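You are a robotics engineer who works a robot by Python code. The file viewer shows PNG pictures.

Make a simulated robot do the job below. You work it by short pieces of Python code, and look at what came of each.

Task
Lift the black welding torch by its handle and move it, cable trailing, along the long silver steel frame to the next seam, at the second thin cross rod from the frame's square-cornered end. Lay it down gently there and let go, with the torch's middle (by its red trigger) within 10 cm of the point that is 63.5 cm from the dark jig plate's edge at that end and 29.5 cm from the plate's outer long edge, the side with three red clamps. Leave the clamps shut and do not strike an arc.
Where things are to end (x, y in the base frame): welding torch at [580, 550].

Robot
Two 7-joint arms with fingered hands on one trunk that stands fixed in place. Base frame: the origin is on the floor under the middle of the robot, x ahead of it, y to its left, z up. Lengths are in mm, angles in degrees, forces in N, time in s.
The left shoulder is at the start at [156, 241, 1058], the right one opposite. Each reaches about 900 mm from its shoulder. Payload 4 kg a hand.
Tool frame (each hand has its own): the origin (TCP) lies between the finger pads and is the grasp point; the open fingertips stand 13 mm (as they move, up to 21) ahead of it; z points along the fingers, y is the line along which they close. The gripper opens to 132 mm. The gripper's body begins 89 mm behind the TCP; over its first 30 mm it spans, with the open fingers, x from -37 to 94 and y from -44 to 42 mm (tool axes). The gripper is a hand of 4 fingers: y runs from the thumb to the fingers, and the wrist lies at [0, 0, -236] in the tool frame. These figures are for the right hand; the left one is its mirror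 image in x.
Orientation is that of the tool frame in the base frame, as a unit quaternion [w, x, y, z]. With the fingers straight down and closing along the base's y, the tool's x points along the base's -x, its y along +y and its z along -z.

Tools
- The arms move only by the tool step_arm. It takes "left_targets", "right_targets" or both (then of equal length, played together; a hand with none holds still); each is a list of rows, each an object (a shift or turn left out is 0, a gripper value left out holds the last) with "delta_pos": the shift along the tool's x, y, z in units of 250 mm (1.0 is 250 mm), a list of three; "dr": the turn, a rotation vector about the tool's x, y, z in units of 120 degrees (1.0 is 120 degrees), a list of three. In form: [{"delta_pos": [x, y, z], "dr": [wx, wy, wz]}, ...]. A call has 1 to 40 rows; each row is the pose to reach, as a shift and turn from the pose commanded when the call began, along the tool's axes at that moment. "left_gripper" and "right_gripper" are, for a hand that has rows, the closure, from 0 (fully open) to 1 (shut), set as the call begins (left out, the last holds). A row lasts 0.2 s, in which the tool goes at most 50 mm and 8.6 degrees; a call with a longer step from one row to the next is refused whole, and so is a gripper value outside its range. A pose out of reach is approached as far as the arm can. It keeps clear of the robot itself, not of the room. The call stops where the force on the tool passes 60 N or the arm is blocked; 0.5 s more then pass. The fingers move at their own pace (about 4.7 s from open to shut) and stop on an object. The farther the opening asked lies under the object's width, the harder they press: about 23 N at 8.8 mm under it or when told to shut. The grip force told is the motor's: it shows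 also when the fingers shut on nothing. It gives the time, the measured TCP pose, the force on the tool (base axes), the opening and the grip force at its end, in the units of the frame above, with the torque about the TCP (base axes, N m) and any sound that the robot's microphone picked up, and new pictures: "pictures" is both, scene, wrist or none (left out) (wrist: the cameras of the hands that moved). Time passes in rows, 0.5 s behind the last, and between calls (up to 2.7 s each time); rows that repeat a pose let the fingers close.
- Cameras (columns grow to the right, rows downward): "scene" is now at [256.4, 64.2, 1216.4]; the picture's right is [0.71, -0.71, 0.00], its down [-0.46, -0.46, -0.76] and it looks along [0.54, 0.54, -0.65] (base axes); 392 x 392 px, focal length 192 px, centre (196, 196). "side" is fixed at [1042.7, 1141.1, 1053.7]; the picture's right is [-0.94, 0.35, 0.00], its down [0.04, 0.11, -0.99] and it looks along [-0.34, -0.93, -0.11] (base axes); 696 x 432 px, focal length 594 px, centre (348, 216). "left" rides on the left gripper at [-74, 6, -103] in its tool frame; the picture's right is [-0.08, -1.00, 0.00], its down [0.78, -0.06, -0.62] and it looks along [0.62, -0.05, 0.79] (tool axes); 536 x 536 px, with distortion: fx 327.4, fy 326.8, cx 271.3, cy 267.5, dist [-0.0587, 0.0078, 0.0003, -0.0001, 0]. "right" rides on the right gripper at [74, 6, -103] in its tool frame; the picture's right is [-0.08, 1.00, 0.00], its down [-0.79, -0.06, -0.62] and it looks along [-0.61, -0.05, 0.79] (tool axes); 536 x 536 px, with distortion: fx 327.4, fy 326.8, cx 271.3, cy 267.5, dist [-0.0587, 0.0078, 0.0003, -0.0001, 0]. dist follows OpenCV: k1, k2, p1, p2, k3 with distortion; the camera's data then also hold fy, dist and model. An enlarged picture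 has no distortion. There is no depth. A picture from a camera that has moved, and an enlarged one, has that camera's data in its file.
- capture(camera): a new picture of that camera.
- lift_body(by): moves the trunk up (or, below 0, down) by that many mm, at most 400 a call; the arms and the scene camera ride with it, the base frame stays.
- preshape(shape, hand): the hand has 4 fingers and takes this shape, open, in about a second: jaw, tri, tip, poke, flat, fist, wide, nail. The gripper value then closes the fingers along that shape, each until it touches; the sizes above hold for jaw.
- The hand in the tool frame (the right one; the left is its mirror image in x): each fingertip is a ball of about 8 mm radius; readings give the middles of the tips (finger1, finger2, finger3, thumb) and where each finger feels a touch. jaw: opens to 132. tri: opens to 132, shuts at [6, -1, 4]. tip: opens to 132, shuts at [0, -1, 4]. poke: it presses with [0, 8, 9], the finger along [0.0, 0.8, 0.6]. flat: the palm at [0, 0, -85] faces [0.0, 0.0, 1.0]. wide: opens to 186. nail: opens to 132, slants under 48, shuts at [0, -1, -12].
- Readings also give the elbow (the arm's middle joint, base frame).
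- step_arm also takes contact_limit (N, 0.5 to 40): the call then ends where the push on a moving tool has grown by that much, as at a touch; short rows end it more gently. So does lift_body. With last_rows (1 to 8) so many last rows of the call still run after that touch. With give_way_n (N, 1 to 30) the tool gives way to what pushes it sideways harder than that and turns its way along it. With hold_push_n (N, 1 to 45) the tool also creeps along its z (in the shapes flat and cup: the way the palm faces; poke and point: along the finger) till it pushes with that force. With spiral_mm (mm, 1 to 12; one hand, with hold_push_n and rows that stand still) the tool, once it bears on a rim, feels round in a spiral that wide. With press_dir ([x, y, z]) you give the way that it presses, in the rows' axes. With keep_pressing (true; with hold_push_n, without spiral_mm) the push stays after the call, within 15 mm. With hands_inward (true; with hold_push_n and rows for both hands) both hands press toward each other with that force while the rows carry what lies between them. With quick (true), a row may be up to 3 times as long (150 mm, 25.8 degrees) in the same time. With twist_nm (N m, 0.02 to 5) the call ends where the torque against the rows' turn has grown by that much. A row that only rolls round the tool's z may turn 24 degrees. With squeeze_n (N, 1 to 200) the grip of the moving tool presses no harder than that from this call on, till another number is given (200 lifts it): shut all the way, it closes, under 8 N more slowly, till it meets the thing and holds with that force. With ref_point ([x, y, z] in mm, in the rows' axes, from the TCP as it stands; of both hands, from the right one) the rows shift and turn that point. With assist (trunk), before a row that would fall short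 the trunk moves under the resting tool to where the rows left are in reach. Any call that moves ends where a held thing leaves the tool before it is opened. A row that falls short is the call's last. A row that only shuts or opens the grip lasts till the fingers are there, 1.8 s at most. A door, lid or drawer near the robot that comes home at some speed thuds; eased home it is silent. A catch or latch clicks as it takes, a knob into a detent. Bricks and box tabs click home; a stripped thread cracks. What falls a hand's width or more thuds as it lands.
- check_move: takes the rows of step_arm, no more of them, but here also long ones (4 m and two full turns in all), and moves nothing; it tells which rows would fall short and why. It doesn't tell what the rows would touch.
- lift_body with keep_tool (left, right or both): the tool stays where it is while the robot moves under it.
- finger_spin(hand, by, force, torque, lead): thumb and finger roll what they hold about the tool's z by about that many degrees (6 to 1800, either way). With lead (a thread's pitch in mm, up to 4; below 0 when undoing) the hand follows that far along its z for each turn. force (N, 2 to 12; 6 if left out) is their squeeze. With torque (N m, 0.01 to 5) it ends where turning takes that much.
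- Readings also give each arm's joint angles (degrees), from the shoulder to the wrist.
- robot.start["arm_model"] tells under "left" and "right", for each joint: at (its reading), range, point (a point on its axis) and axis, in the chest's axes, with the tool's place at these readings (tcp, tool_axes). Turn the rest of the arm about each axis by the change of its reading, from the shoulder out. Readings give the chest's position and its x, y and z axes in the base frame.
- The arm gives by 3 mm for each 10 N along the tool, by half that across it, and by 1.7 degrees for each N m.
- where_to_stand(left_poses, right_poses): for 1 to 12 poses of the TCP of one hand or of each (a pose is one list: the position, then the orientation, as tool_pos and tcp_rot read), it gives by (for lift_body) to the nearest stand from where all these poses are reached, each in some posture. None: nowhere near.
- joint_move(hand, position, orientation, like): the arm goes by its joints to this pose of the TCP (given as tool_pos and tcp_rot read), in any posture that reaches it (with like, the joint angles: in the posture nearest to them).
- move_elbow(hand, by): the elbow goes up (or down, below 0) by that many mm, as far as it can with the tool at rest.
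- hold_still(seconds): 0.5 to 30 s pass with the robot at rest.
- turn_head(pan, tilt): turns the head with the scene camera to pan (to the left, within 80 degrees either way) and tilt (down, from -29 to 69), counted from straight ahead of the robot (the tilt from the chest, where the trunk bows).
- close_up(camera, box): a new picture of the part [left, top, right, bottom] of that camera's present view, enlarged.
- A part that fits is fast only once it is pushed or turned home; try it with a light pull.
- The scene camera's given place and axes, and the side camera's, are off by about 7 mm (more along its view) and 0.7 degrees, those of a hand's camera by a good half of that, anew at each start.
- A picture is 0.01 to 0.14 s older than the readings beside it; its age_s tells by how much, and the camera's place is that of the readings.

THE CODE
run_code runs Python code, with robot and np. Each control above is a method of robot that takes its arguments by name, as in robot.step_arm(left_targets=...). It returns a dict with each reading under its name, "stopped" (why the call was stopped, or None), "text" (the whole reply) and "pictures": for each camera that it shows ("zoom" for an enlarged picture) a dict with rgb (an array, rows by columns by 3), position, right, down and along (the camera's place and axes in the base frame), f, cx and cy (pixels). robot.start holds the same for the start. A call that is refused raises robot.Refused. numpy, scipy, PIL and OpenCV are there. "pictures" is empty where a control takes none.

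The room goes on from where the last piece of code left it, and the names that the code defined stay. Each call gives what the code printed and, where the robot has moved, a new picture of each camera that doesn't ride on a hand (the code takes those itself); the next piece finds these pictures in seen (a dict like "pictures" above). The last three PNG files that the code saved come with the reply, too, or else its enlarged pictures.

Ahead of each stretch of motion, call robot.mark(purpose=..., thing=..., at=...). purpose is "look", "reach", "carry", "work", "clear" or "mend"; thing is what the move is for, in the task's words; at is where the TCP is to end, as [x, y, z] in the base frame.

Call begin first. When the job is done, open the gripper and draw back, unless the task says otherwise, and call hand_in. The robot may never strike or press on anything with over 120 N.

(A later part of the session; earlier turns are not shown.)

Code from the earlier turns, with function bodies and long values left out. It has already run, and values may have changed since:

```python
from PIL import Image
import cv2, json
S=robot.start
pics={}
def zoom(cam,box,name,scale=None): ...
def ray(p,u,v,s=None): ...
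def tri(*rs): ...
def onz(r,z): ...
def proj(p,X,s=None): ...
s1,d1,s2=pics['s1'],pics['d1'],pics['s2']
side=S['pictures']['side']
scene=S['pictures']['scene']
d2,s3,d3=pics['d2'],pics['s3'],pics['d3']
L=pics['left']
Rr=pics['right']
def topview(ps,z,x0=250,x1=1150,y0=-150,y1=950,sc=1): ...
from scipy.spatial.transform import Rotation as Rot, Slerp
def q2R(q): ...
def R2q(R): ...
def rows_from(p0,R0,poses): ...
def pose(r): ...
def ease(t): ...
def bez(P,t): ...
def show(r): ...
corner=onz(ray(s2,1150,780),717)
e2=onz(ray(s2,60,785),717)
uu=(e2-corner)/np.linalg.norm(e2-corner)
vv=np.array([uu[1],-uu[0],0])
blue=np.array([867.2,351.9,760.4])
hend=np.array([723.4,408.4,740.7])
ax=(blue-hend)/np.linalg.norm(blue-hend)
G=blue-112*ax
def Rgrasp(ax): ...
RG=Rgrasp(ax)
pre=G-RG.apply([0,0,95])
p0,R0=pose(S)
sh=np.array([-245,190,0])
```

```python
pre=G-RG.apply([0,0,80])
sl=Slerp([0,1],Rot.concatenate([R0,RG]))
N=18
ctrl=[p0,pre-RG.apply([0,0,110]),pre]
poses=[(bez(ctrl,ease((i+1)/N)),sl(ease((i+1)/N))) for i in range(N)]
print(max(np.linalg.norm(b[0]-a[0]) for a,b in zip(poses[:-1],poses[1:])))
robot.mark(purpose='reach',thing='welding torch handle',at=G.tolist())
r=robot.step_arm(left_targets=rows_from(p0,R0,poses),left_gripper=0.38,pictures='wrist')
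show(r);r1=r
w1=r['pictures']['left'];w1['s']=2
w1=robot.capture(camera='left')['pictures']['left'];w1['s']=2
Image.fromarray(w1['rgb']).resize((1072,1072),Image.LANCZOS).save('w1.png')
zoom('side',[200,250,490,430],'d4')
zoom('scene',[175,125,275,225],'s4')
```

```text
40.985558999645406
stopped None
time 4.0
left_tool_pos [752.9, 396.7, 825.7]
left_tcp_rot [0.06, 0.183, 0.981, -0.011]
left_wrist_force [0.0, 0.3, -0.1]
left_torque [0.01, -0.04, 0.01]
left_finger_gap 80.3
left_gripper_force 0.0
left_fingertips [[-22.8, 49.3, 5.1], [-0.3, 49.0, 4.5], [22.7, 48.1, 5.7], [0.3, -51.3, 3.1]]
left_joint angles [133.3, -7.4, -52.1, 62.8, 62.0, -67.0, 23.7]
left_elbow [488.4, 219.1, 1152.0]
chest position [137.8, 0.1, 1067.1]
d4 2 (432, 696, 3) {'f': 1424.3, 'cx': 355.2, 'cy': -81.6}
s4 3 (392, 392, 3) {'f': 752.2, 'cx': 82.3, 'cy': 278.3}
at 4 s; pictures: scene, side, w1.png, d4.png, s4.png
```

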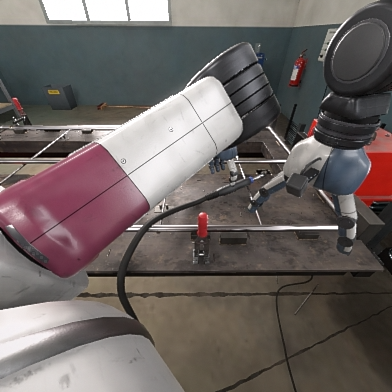

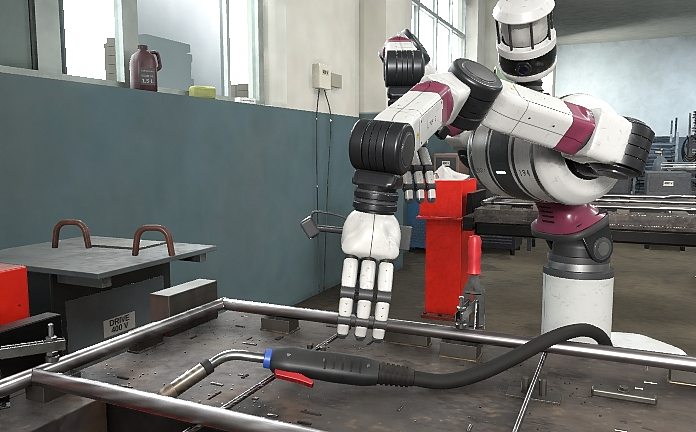

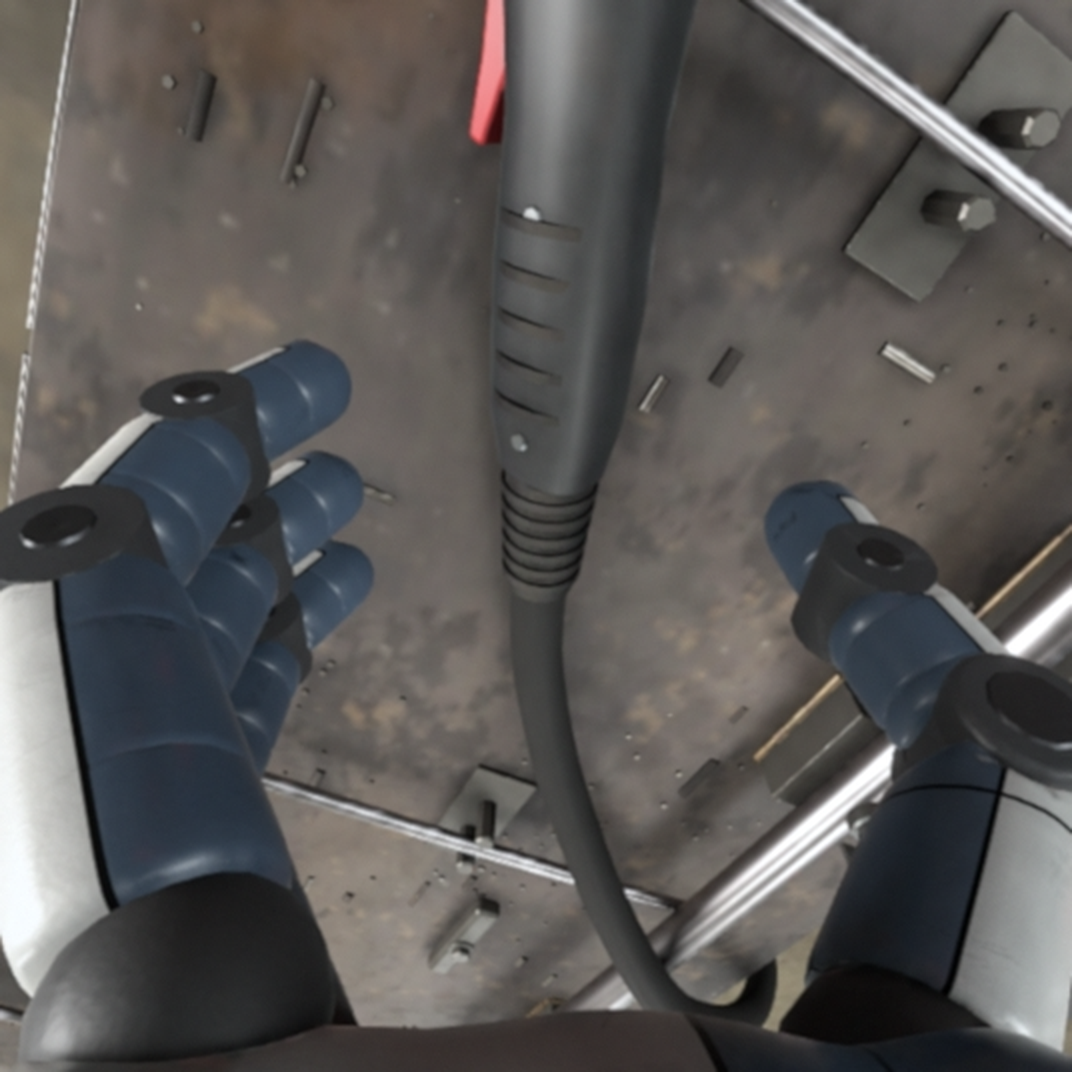

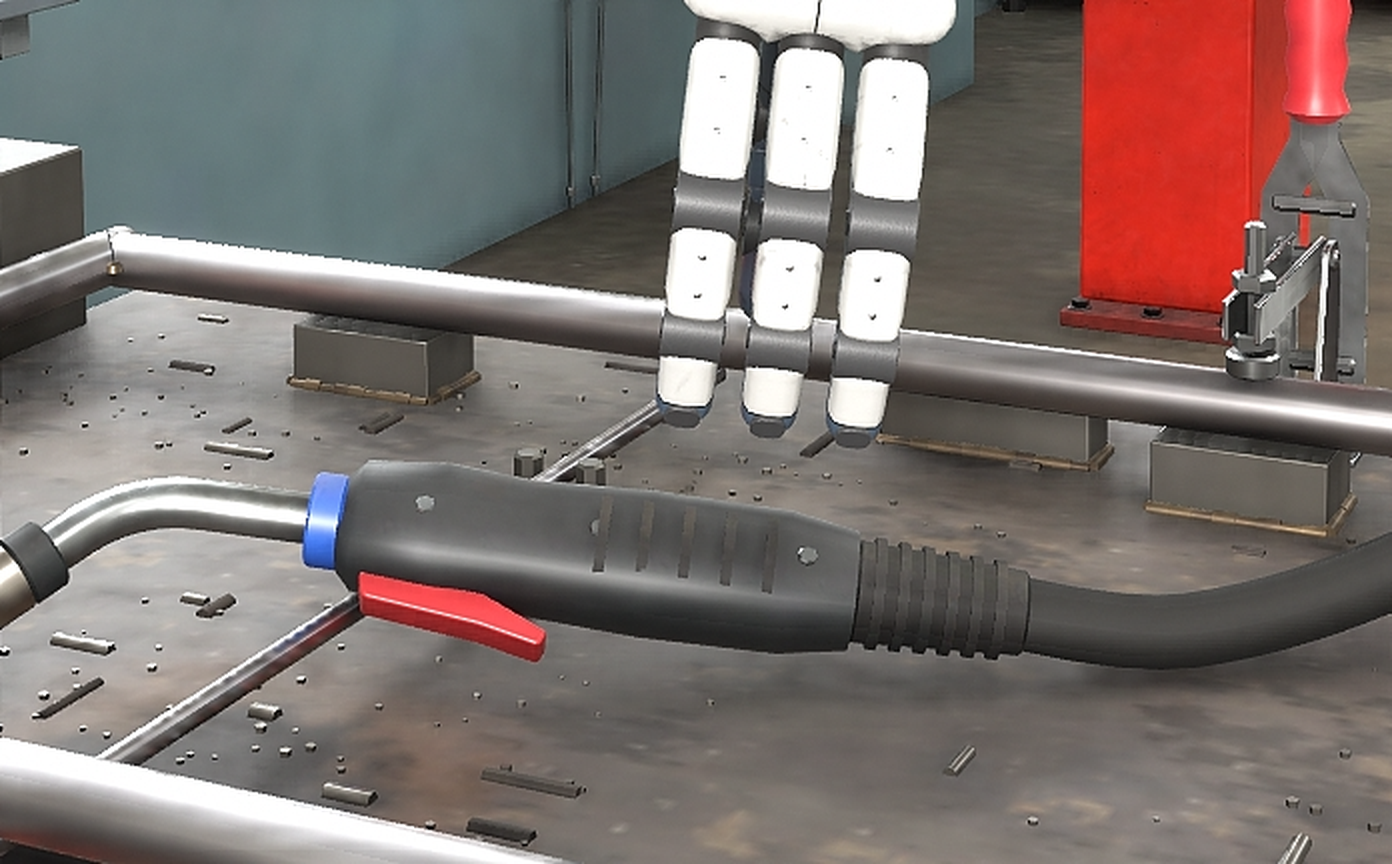

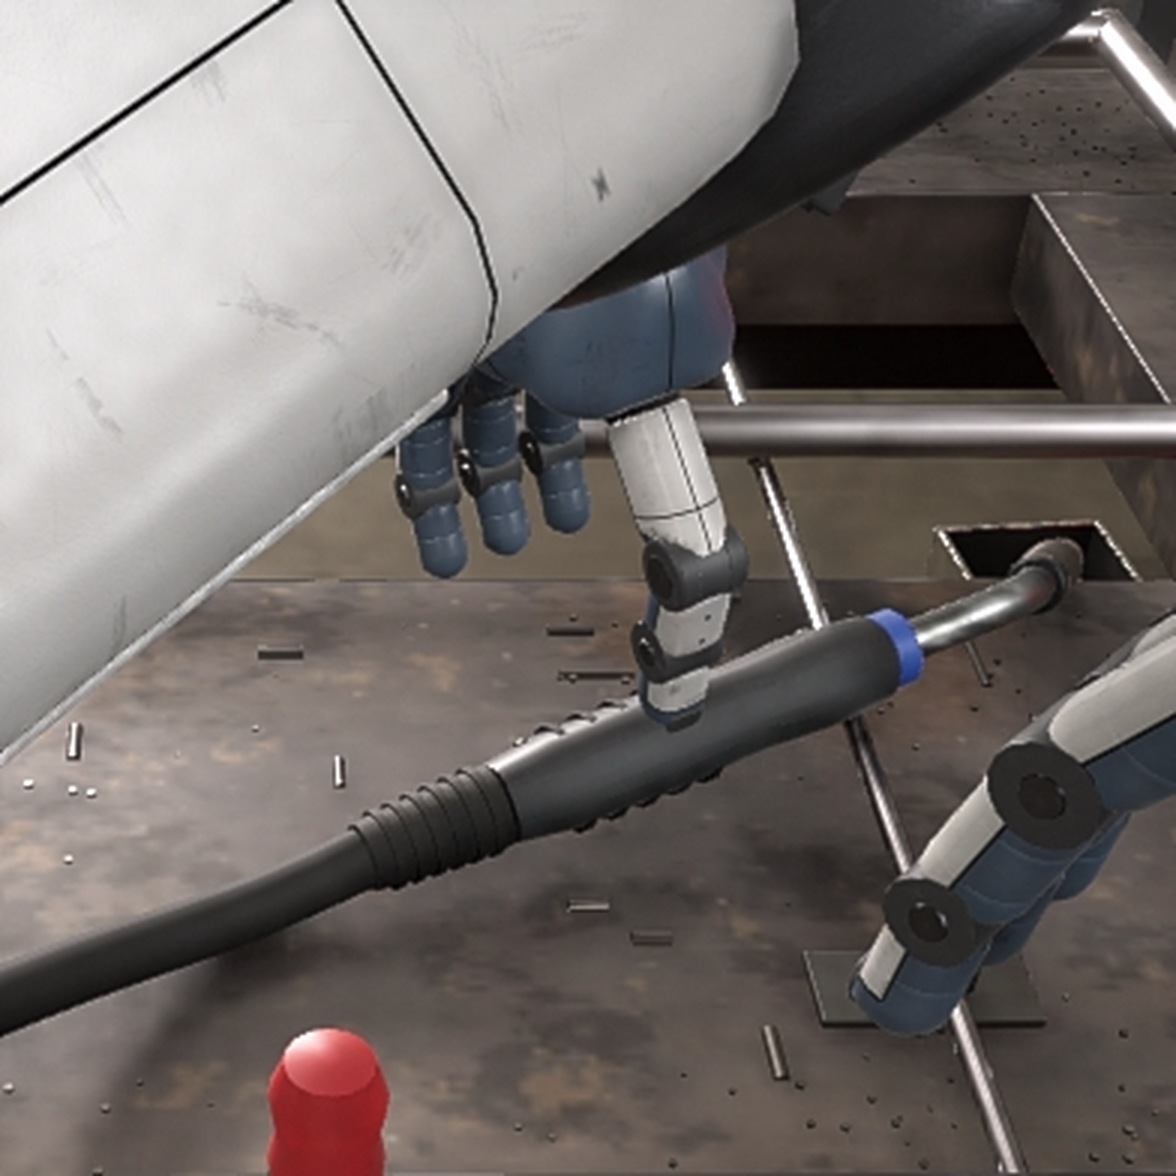

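```python
d4,s4=pics['d4'],pics['s4']
p1,R1=pose(r1)
tips=p1+R1.apply(r1['left_fingertips'])
for p,n in((d4,'side'),(s4,'scene'),(w1,'wrist')):
    print(n,[proj(p,t) for t in tips])
def corr(p,obs,X):
    a=np.array([ray(p,*o)[1] for o in obs]).mean(0);b=np.array([(x-p['position'])/np.linalg.norm(x-p['position']) for x in X]).mean(0)
    v=np.cross(a/np.linalg.norm(a),b/np.linalg.norm(b));print('corr deg',np.degrees(v).round(2).tolist())
    return Rot.from_rotvec(v)
def app(p,C):
    q=dict(p)
    for k in('right','down','along'):q[k]=C.apply(p[k])
    return q
Cd=corr(d4,[(684,400),(769,410),(854,420)],tips[:3])
Cs=corr(s4,[(567,509),(505,531),(444,553),(670,700)],tips)
D4,S4=app(d4,Cd),app(s4,Cs)
def tt(n,*rs):
    X,e=tri(*rs);print(n,X,e,'tool',R1.inv().apply(X-p1));return X
hend2=tt('hend',ray(D4,858,592),ray(S4,502,802),ray(w1,551,468))
tt('hend',ray(D4,858,592),ray(S4,502,802))
blue2=tt('blue',ray(D4,326,521),ray(S4,897,647))
rel2=tt('relief',ray(D4,1028,613),ray(S4,365,858),ray(w1,538,577))
trig=tt('trigger tip',ray(D4,540,647),ray(w1,482,140))
tt('screw mid',ray(D4,597,527),ray(w1,532,214))
tt('screw rear',ray(D4,807,555),ray(w1,518,442))
tt('scrap',ray(D4,532,783),ray(w1,303,130),ray(S4,596,677))
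tt('scrap',ray(D4,960,761),ray(w1,374,491),ray(S4,339,771))
tt('scrap',ray(w1,908,362),ray(S4,774,1052))
tt('scrap',ray(w1,654,394),ray(S4,588,907))
tt('pin',ray(w1,976,213),ray(D4,592,463))
ring=tt('neck ring',ray(D4,35,562),ray(S4,1040,582))
print('G in tool',R1.inv().apply(G-p1), proj(w1,G),proj(D4,G),proj(S4,G))
for uv in [(494,310),(645,320)]:
    print(R1.inv().apply(onz(ray(w1,*uv),G[2])-p1))
```

```text
side [array([671.4, 369.7]), array([754.2, 377.5]), array([837.8, 391.2]), array([756.4, 274.5])]
scene [array([601.3, 475.1]), array([541.7, 495.9]), array([481., 523.]), array([708.5, 659.3])]
wrist [array([292.2, 387.2]), array([309.9, 491.9]), array([329.9, 574. ]), array([800.7, 529.3])]
corr deg [-0.58, 0.13, 0.28]
corr deg [0.19, -1.02, -0.67]
hend [729.9 403.2 751.5] [1.6, 1.3, 0.8] tool [32.6 -2.3 70.8]
hend [730.  403.9 751.6] [1.4, 1.4] tool [32.8 -1.5 70.6]
blue [873.1 346.8 771.3] [0.8, 0.8] tool [-122.5   -3.2   69.8]
relief [684.6 421.2 744.2] [2.0, 0.8, 2.3] tool [82.  -1.8 72.1]
trigger tip [821.7 393.9 743.3] [0.2, 0.2] tool [-54.7  22.2  89.7]
screw mid [802.8 386.1 773.3] [0.4, 0.4] tool [-43.6   8.1  58.1]
screw rear [746.6 407.7 765.2] [0.5, 0.5] tool [17.1  7.9 58.9]
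scrap [839.1 442.9 726.9] [0.3, 1.0, 0.9] tool [-51.2  74.2 105.9]
scrap [728.1 470.8 727.5] [0.9, 2.0, 1.6] tool [61.4 60.1 91.4]
scrap [721.6 283.3 728. ] [2.2, 2.2] tool [   0.2 -117.1   98.3]
scrap [734.7 365.7 726.9] [1.2, 1.2] tool [ 17.8 -35.6  97.3]
pin [769.4 274.9 753.9] [0.8, 0.8] tool [ -50.1 -107.7   78.5]
neck ring [954.7 335.8 765.4] [0.5, 0.5] tool [-201.3   15.9   85.5]
G in tool [-1.9  0.  80.3] [550.8 352.5] [731.1 609. ] [587.2 786.7]
[-12.8  17.1  81.6]
[-13.3 -26.2  81.7]
at 4 s; pictures: none, as the robot has not moved
```

```python
G2=p1+R1.apply([-5,-2.5,72.5])
robot.mark(purpose='reach',thing='welding torch handle',at=G2.tolist())
N=7
poses=[(p1+(G2-p1)*ease((i+1)/N),R1) for i in range(N)]
r=robot.step_arm(left_targets=rows_from(p1,R1,poses),left_gripper=0.52)
show(r)
if r['stopped'] is None and np.linalg.norm(r['left_wrist_force'])<4:
    r=robot.step_arm(left_targets=[{'delta_pos':[0,0,0]}],left_gripper=1.0)
    print(r['text'])
r2=r
def wrist(name):
    w=robot.capture(camera='left')['pictures']['left'];w['s']=2;pics[name]=w
    Image.fromarray(w['rgb']).resize((1072,1072),Image.LANCZOS).save(name+'.png');return w
w2=wrist('w2')
zoom('side',[150,250,440,430],'d5');
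```

```text
stopped None
time 5.9
left_tool_pos [767.5, 390.8, 755.0]
left_tcp_rot [0.06, 0.183, 0.981, -0.011]
left_wrist_force [0.9, 0.7, 0.5]
left_torque [0.01, 0.03, -0.02]
left_finger_gap 62.0
left_gripper_force 0.0
left_fingertips [[-22.5, 38.8, 4.9], [-0.1, 38.7, 4.9], [22.6, 38.7, 4.5], [-0.7, -41.0, 3.7]]
left_joint angles [125.7, -5.3, -49.0, 56.8, 62.7, -61.8, 26.2]
left_elbow [498.0, 230.5, 1106.9]
chest position [137.8, 0.1, 1067.1]
time: 8.5
left_tool_pos: [766.4, 390.8, 753.6]
left_tcp_rot: [0.059, 0.182, 0.981, -0.01]
left_wrist_force: [-1.9, -1.6, -0.3]
left_mean force: [-0.42, 0.14, 0.16]
left_torque: [0.08, -0.03, 0.09]
left_finger_gap: 35.1
left_gripper_force: 23.4
left_shape: jaw
left_fingertips: [[-22.2, 25.3, 5.1], [0.0, 24.9, 5.2], [23.7, 23.4, 6.3], [0.0, -25.8, 2.4]]
left_touch: [[-22.1, 20.2, 4.9], [0.5, 19.0, 3.5], [22.1, 17.8, 4.2], [0.2, -19.6, 0.0]]
left_joint angles: [125.8, -5.4, -49.0, 57.0, 62.7, -61.6, 26.3]
left_elbow: [498.0, 230.5, 1106.9]
right_tool_pos: [548.3, 97.1, 971.8]
right_tcp_rot: [0.001, 0.0, 1.0, 0.0]
right_wrist_force: [-0.1, -0.3, -0.3]
right_mean force: [0.15, 0.03, -0.3]
right_torque: [0.02, 0.01, 0.03]
right_finger_gap: 132.0
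right_gripper_force: 0.0
right_shape: jaw
right_fingertips: [[23.0, 73.7, 5.0], [0.1, 73.9, 4.7], [-22.5, 73.5, 5.9], [0.3, -75.8, 4.3]]
right_joint angles: [157.6, -5.4, 62.1, 81.8, -40.1, -72.7, -22.2]
right_elbow: [413.4, -179.9, 1280.8]
left joints allow a turn about the tool's z of: [240.0, -150.0]
trunk travel left (down, up): [-78.0, 273.0]
chest position: [138.1, 0.3, 1066.9]
chest axes: [[0.9103, -0.0001, -0.4139], [0.0, 1.0, -0.0002], [0.4139, 0.0002, 0.9103]]
head pan, tilt: [44.9, 40.6]
d5 2 (432, 696, 3) {'f': 1424.3, 'cx': 475.2, 'cy': -81.6}
at 9 s; pictures: scene, side, w2.png, d5.png
```

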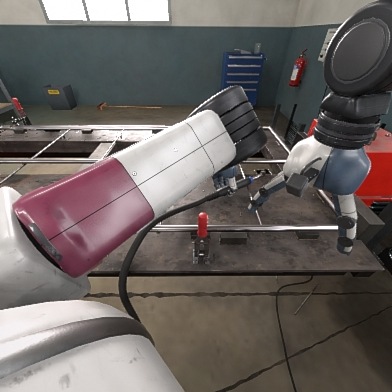

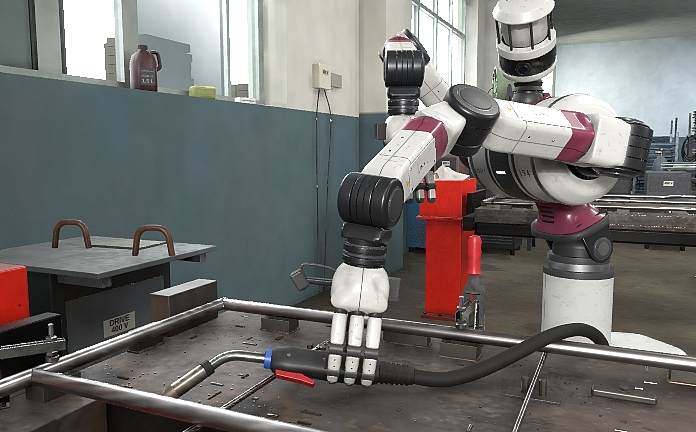

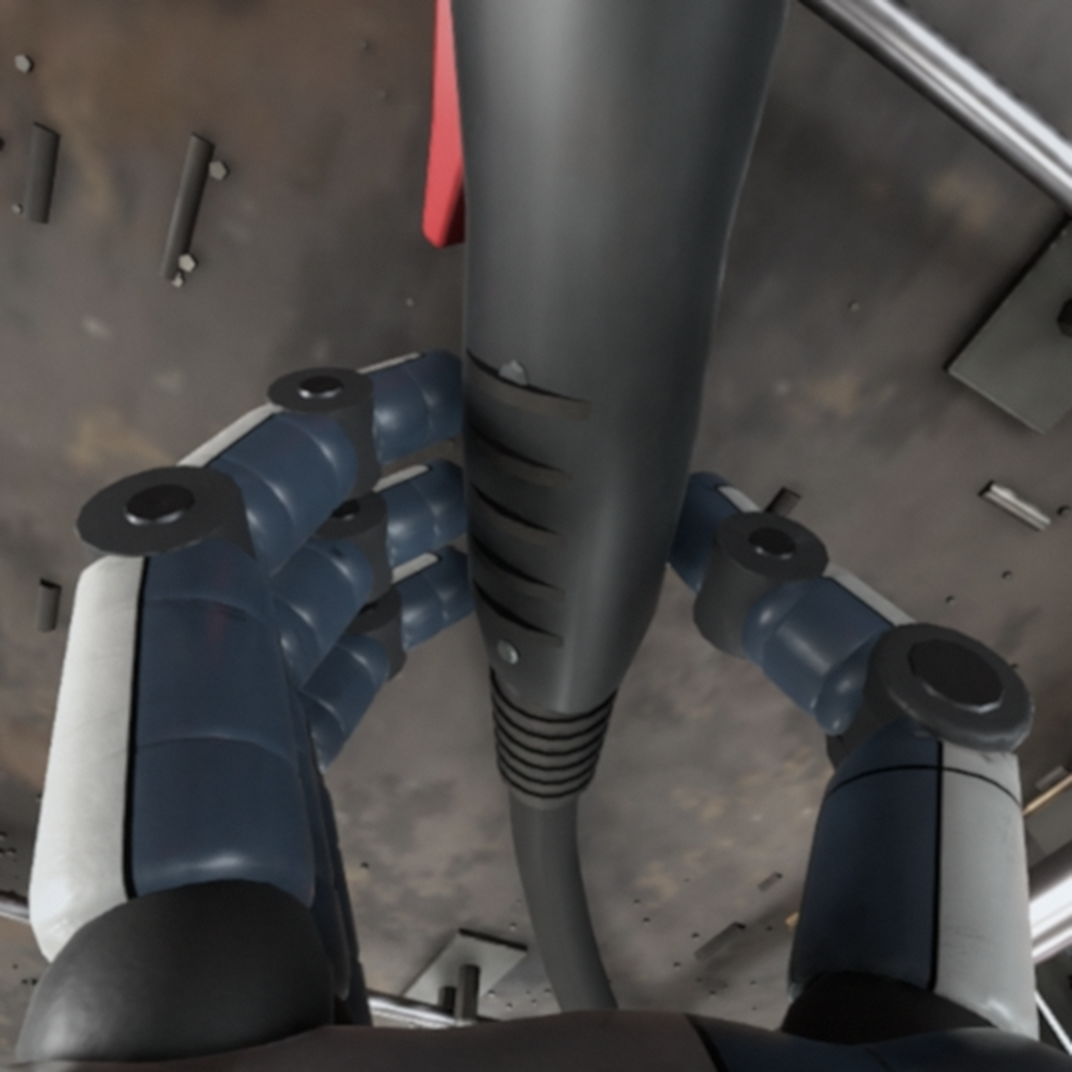

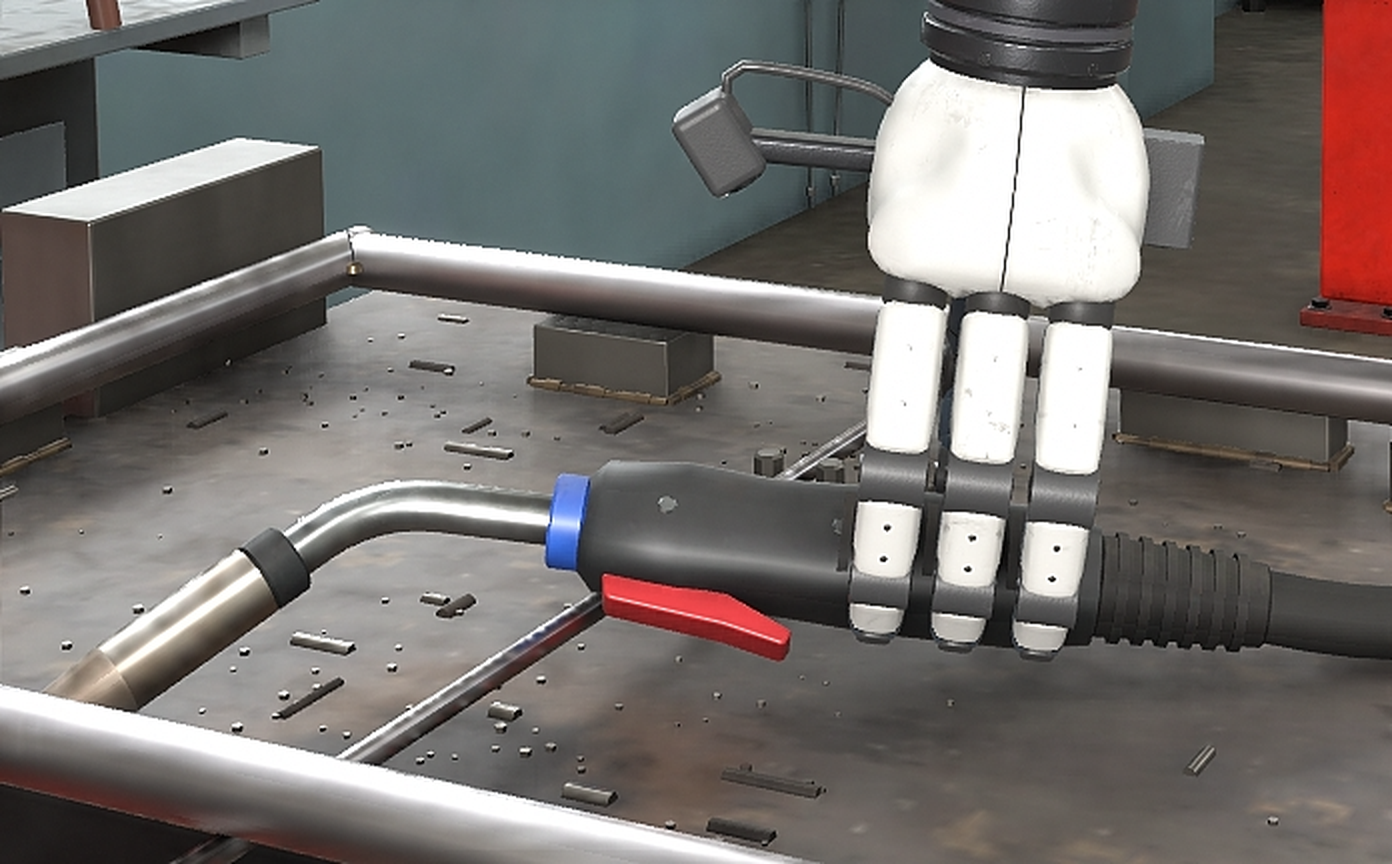

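```python
p2,R2=pose(r2)
place=p2+np.array([-232,200,0])
robot.mark(purpose='carry',thing='welding torch',at=place.tolist())
N=8
ctrl=[p2,p2+[0,0,55],p2+[-15,13,85]]
poses=[(bez(ctrl,ease((i+1)/N)),R2) for i in range(N)]
r=robot.step_arm(left_targets=rows_from(p2,R2,poses))
show(r);print(r.get('left_touch'),[l for l in r['text'].split('\n') if 'sound' in l]);r3=r
w3=wrist('w3')
zoom('side',[150,180,620,432],'d6');
zoom('scene',[100,130,290,320],'s6');
```

```text
stopped None
time 11.1
left_tool_pos [750.2, 402.3, 839.4]
left_tcp_rot [0.06, 0.181, 0.982, -0.01]
left_wrist_force [-1.7, 0.6, -7.2]
left_torque [0.04, 0.0, 0.17]
left_finger_gap 34.8
left_gripper_force 22.9
left_fingertips [[-22.2, 25.3, 5.1], [0.0, 24.9, 5.2], [22.8, 22.7, 4.4], [0.0, -25.8, 2.4]]
left_joint angles [135.5, -7.2, -51.7, 64.0, 60.4, -67.5, 23.6]
left_elbow [486.3, 222.4, 1161.4]
chest position [138.8, 0.4, 1065.7]
[[-23.5, 19.4, 4.9], [0.2, 19.1, 4.5], [22.3, 18.0, 4.4], [-0.3, -20.4, 0.0]] []
d6 2 (432, 696, 3) {'f': 878.8, 'cx': 293.2, 'cy': 112.1}
s6 3 (392, 392, 3) {'f': 395.9, 'cx': 198.1, 'cy': 136.2}
at 11 s; pictures: scene, side, w3.png, d6.png, s6.png
```

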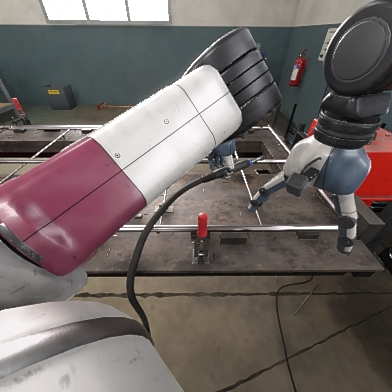

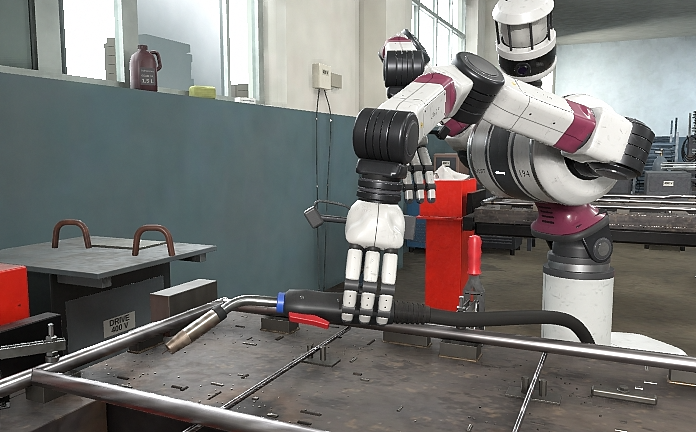

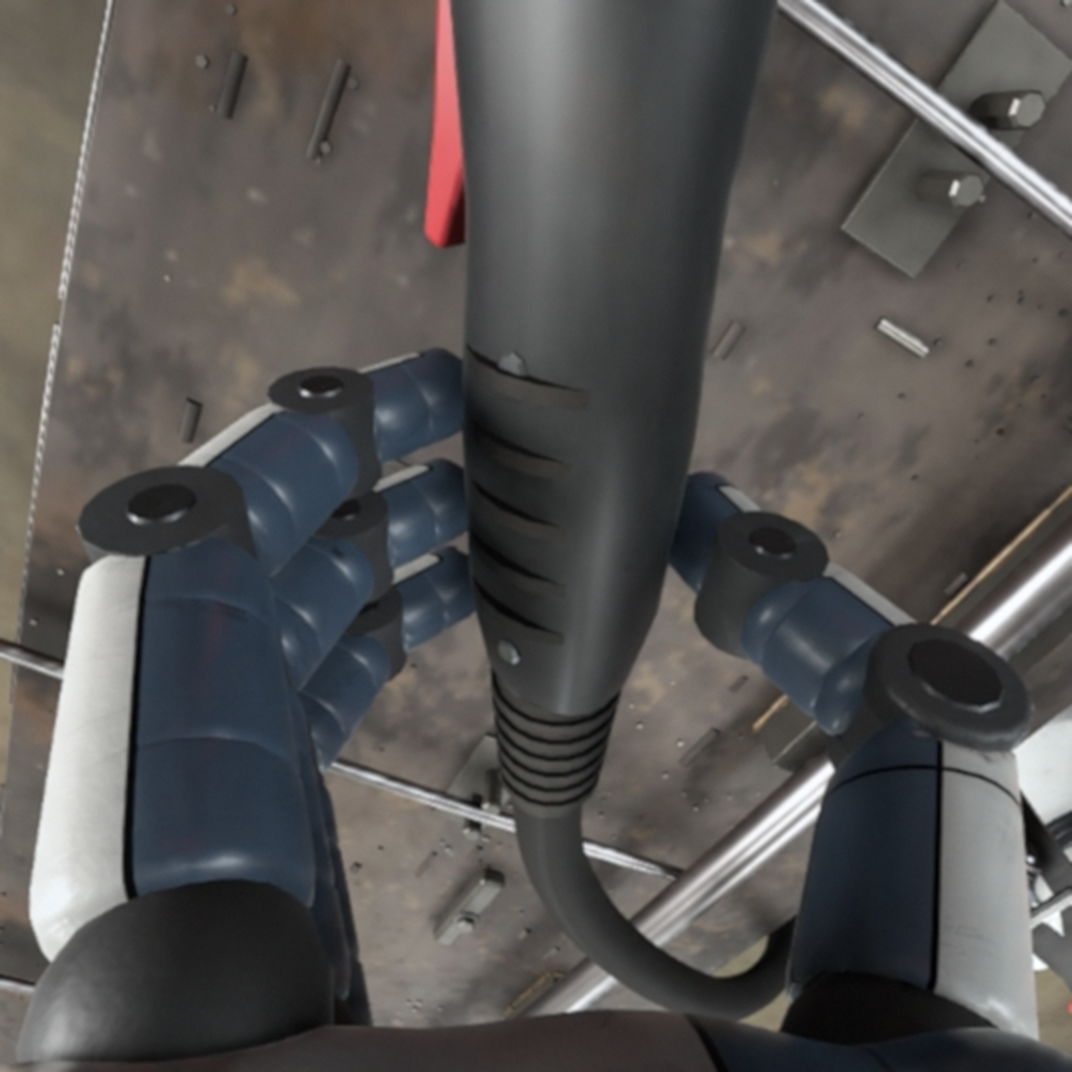

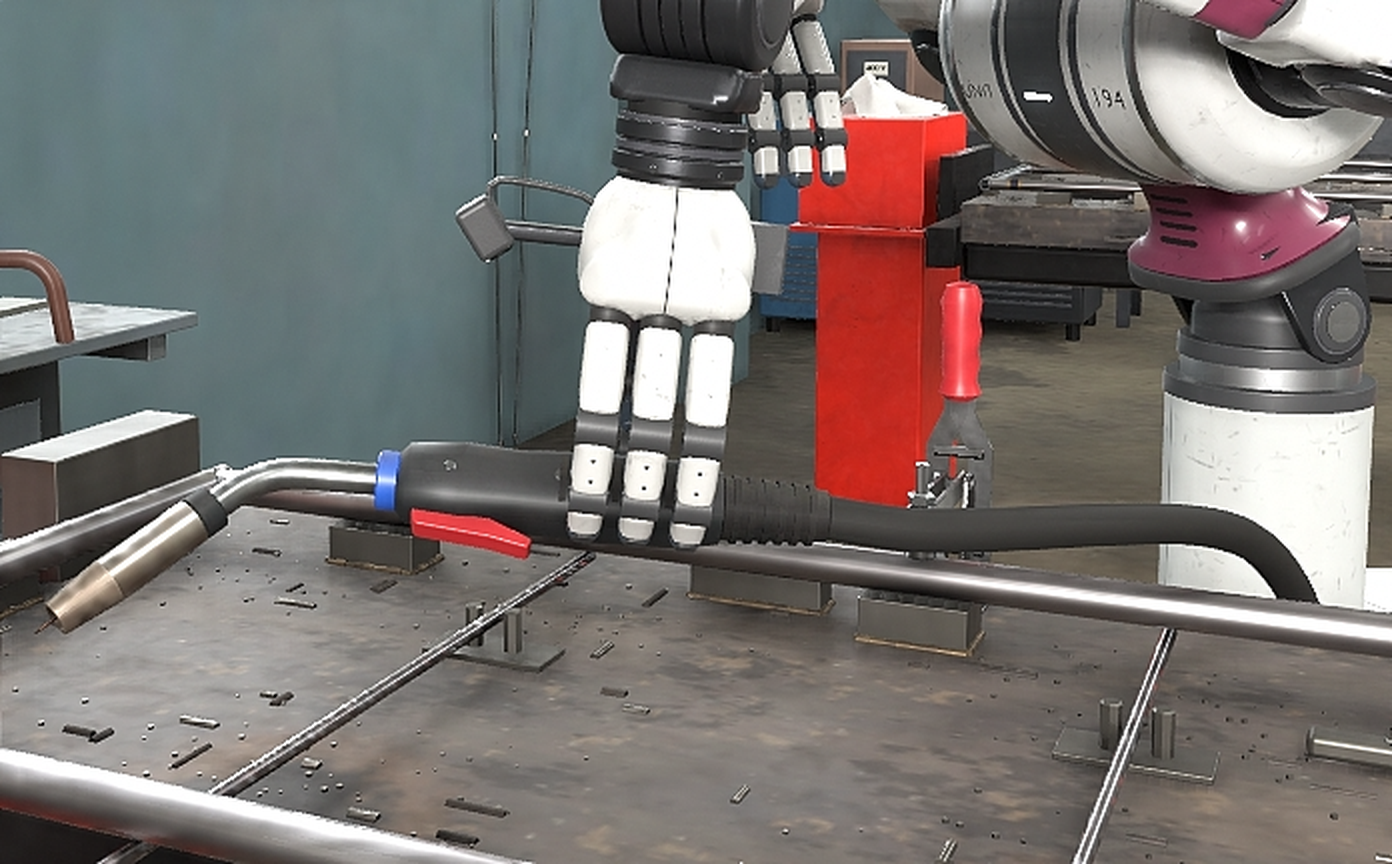

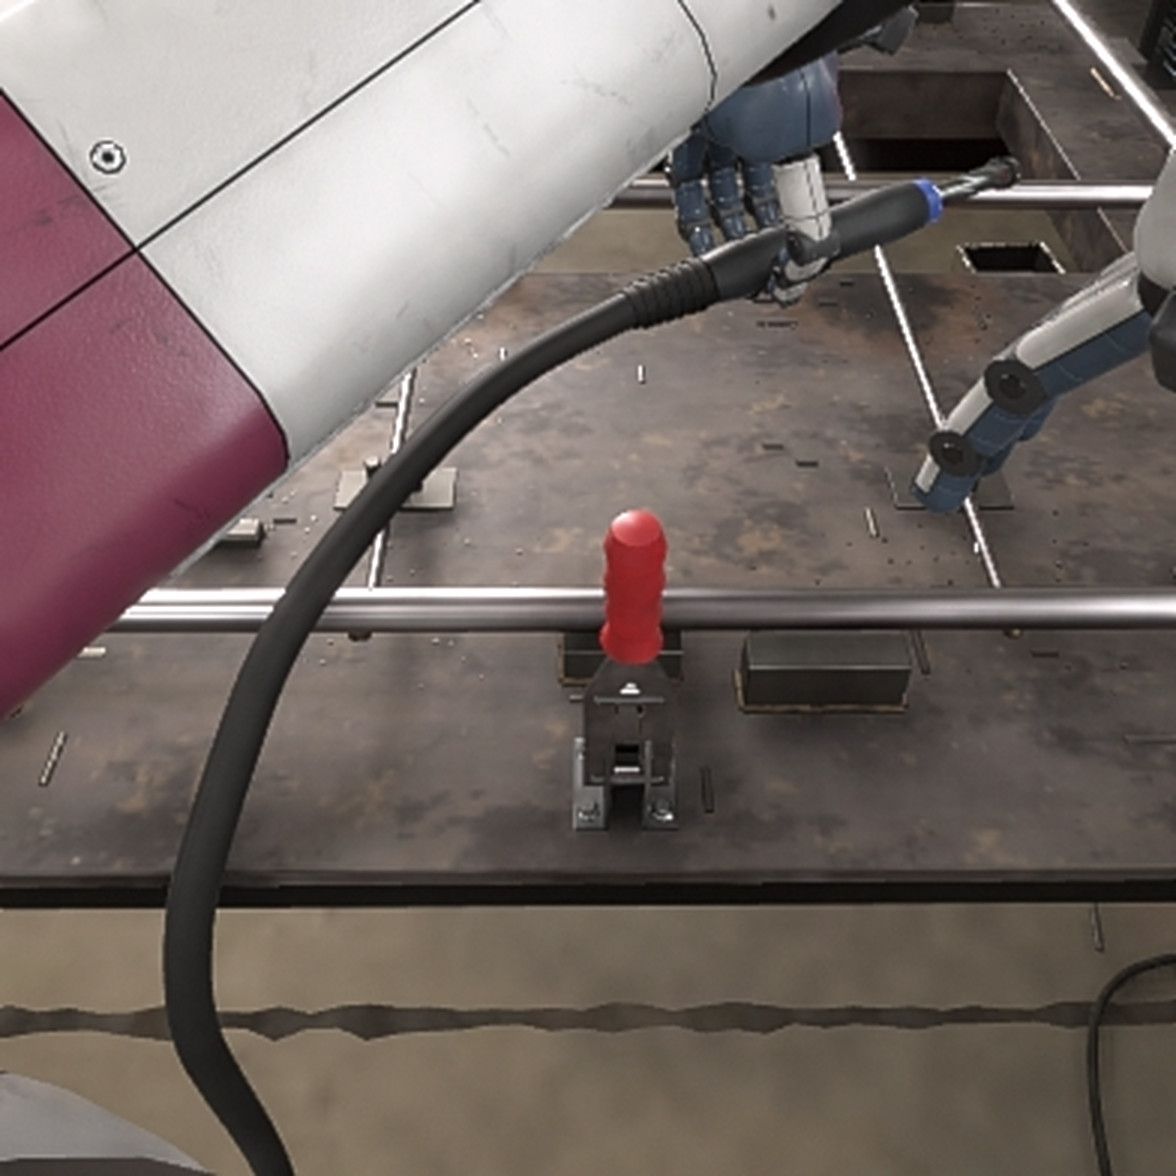

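```python
S1,S2,S3=app(s1,Cs),app(s2,Cs),app(s3,Cs);D1,D2=app(d1,Cd),app(d2,Cd)
ZP=725.5
corner=onz(ray(S2,1150,780),ZP);e2=onz(ray(S2,60,785),ZP)
uu=(e2-corner)/np.linalg.norm(e2-corner);vv=np.array([uu[1],-uu[0],0])
def F(X): return np.array([(X-corner)@uu,(X-corner)@vv,X[2]-ZP])
print(corner,uu.round(3).tolist(),'target',corner+635*uu+295*vv,F(np.array([580,550,ZP])))
def line3(pa,a1,a2,pb,b1,b2):
    o,da=ray(pb,*b1);_,db=ray(pb,*b2);n=np.cross(da,db)
    out=[]
    for a in(a1,a2):
        oo,d=ray(pa,*a);out.append(oo+d*((o-oo)@n)/(d@n))
    return out
rod1=line3(D1,(340,752),(922,385),S1,(655,212),(970,1095));print('rod1',[F(x) for x in rod1])
rod2=line3(D2,(541,860),(678,497),S3,(690,143),(591,730));print('rod2',[F(x) for x in rod2])
zr=np.mean([x[2] for x in rod1])
print('rod2',[F(onz(ray(S3,*a),zr)) for a in((690,143),(591,730))],[F(onz(ray(D2,*a),zr)) for a in((541,860),(678,497))])
print('blue',F(blue2),'hend',F(hend2),'rel',F(rel2),'trig',F(trig),'ring',F(ring),'tcp',F(p2))
print('inner edge',F(onz(ray(S3,900,238),ZP)),'tube',F(onz(ray(S3,700,770),767)),'mid tube',F(onz(ray(S3,700,112),767)))
print('bar',F(onz(ray(S3,192,632),736)),F(onz(ray(S3,418,632),736)),'pins',F(onz(ray(S3,591,534),753)),F(onz(ray(S3,653,534),753)))
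p3,R3=pose(r3)
X,e=tri(ray(app(pics['d6'],Cd),55,618),ray(app(pics['s6'],Cs),1010,165));print('nozzle tip',X,e,R3.inv().apply(X-p3),F(X-p3+p2))
X,e=tri(ray(app(pics['d6'],Cd),388,480),ray(app(pics['s6'],Cs),930,200));print('blue',X,e,R3.inv().apply(X-p3),R2.inv().apply(blue2-p2))
mid=blue2+(hend2-blue2)*35/155;print('mid',mid,F(mid))
```

```text
[ 820.6 -118.3  725.5] [-0.705, 0.709, 0.0] target [582.  540.  725.5] [643.5 300.7   0. ]
rod1 [array([306.5, 485. ,  24. ]), array([308.3, 130.7,  26.3])]
rod2 [array([635.2, 390.2,  20.2]), array([633. , 116. ,  23.4])]
rod2 [array([634.8, 520.4,  25.1]), array([632.8, 145.5,  25.1])] [array([636.9, 400.8,  25.1]), array([633.6, 121.4,  25.1])]
blue [292.8 365.2  45.8] hend [433.7 303.5  26. ] rel [478.5 284.   18.7] trig [362.4 362.1  17.8] ring [227.4 415.4  39.9] tcp [399.2 320.6  28.1]
inner edge [533.6 476.5   0. ] tube [593.2 114.4  41.5] mid tube [628.9 521.4  41.5]
bar [784.  205.1  10.5] [703.8 205.1  10.5] pins [644.8 238.4  27.5] [622.2 238.4  27.5]
nozzle tip [1007.4  379.5  811.8] [1.8, 1.8] [-243.2   70.3   57.7] [201.7 486.9   0.5]
blue [856.6 359.6 853.2] [1.1, 1.1] [-115.5   -2.     0.2] [-116.7   -2.8   -3.8]
mid [840.8 359.5 766.8] [324.6 351.3  41.3]
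at 11 s; pictures: none, as the robot has not moved
```

```python
place=p2+326*uu-35*vv
print(place,'mid to',mid+place-p2)
robot.mark(purpose='carry',thing='welding torch',at=place.tolist())
hov=place+[0,0,30]
ctrl=[p3,p3+0.35*(place-p2)+[0,0,12],place+[0,0,100],hov]
N=20
poses=[(bez(ctrl,ease((i+1)/N)),R3) for i in range(N)]
r=robot.step_arm(left_targets=rows_from(p3,R3,poses))
show(r);print(r.get('left_touch'),[l for l in r['text'].split('\n') if 'sound' in l]);r4=r
w4=wrist('w4')
zoom('side',[280,200,696,432],'d7');
zoom('scene',[40,120,250,330],'s7');
```

```text
[511.7 597.3 753.6] mid to [586.1 566.  766.8]
stopped None
time 15.5
left_tool_pos [514.5, 601.0, 782.1]
left_tcp_rot [0.057, 0.179, 0.982, -0.008]
left_wrist_force [0.4, -1.8, -5.9]
left_torque [0.07, 0.19, 0.41]
left_finger_gap 34.3
left_gripper_force 22.7
left_fingertips [[-22.2, 25.3, 5.1], [-0.4, 24.5, 5.4], [22.9, 22.1, 4.2], [-0.3, -27.0, 3.0]]
left_joint angles [144.1, 14.7, -55.4, 93.6, 64.0, -53.3, -22.2]
left_elbow [448.7, 350.3, 1201.9]
chest position [139.2, 0.8, 1065.5]
[[-22.6, 20.0, 5.0], [0.4, 18.1, 4.1], [21.8, 17.0, 2.6], [0.6, -20.6, 1.3]] []
d7 2 (432, 696, 3) {'f': 992.9, 'cx': 113.8, 'cy': 70.6}
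s7 3 (392, 392, 3) {'f': 358.2, 'cx': 291.2, 'cy': 141.9}
at 15 s; pictures: scene, side, w4.png, d7.png, s7.png
```

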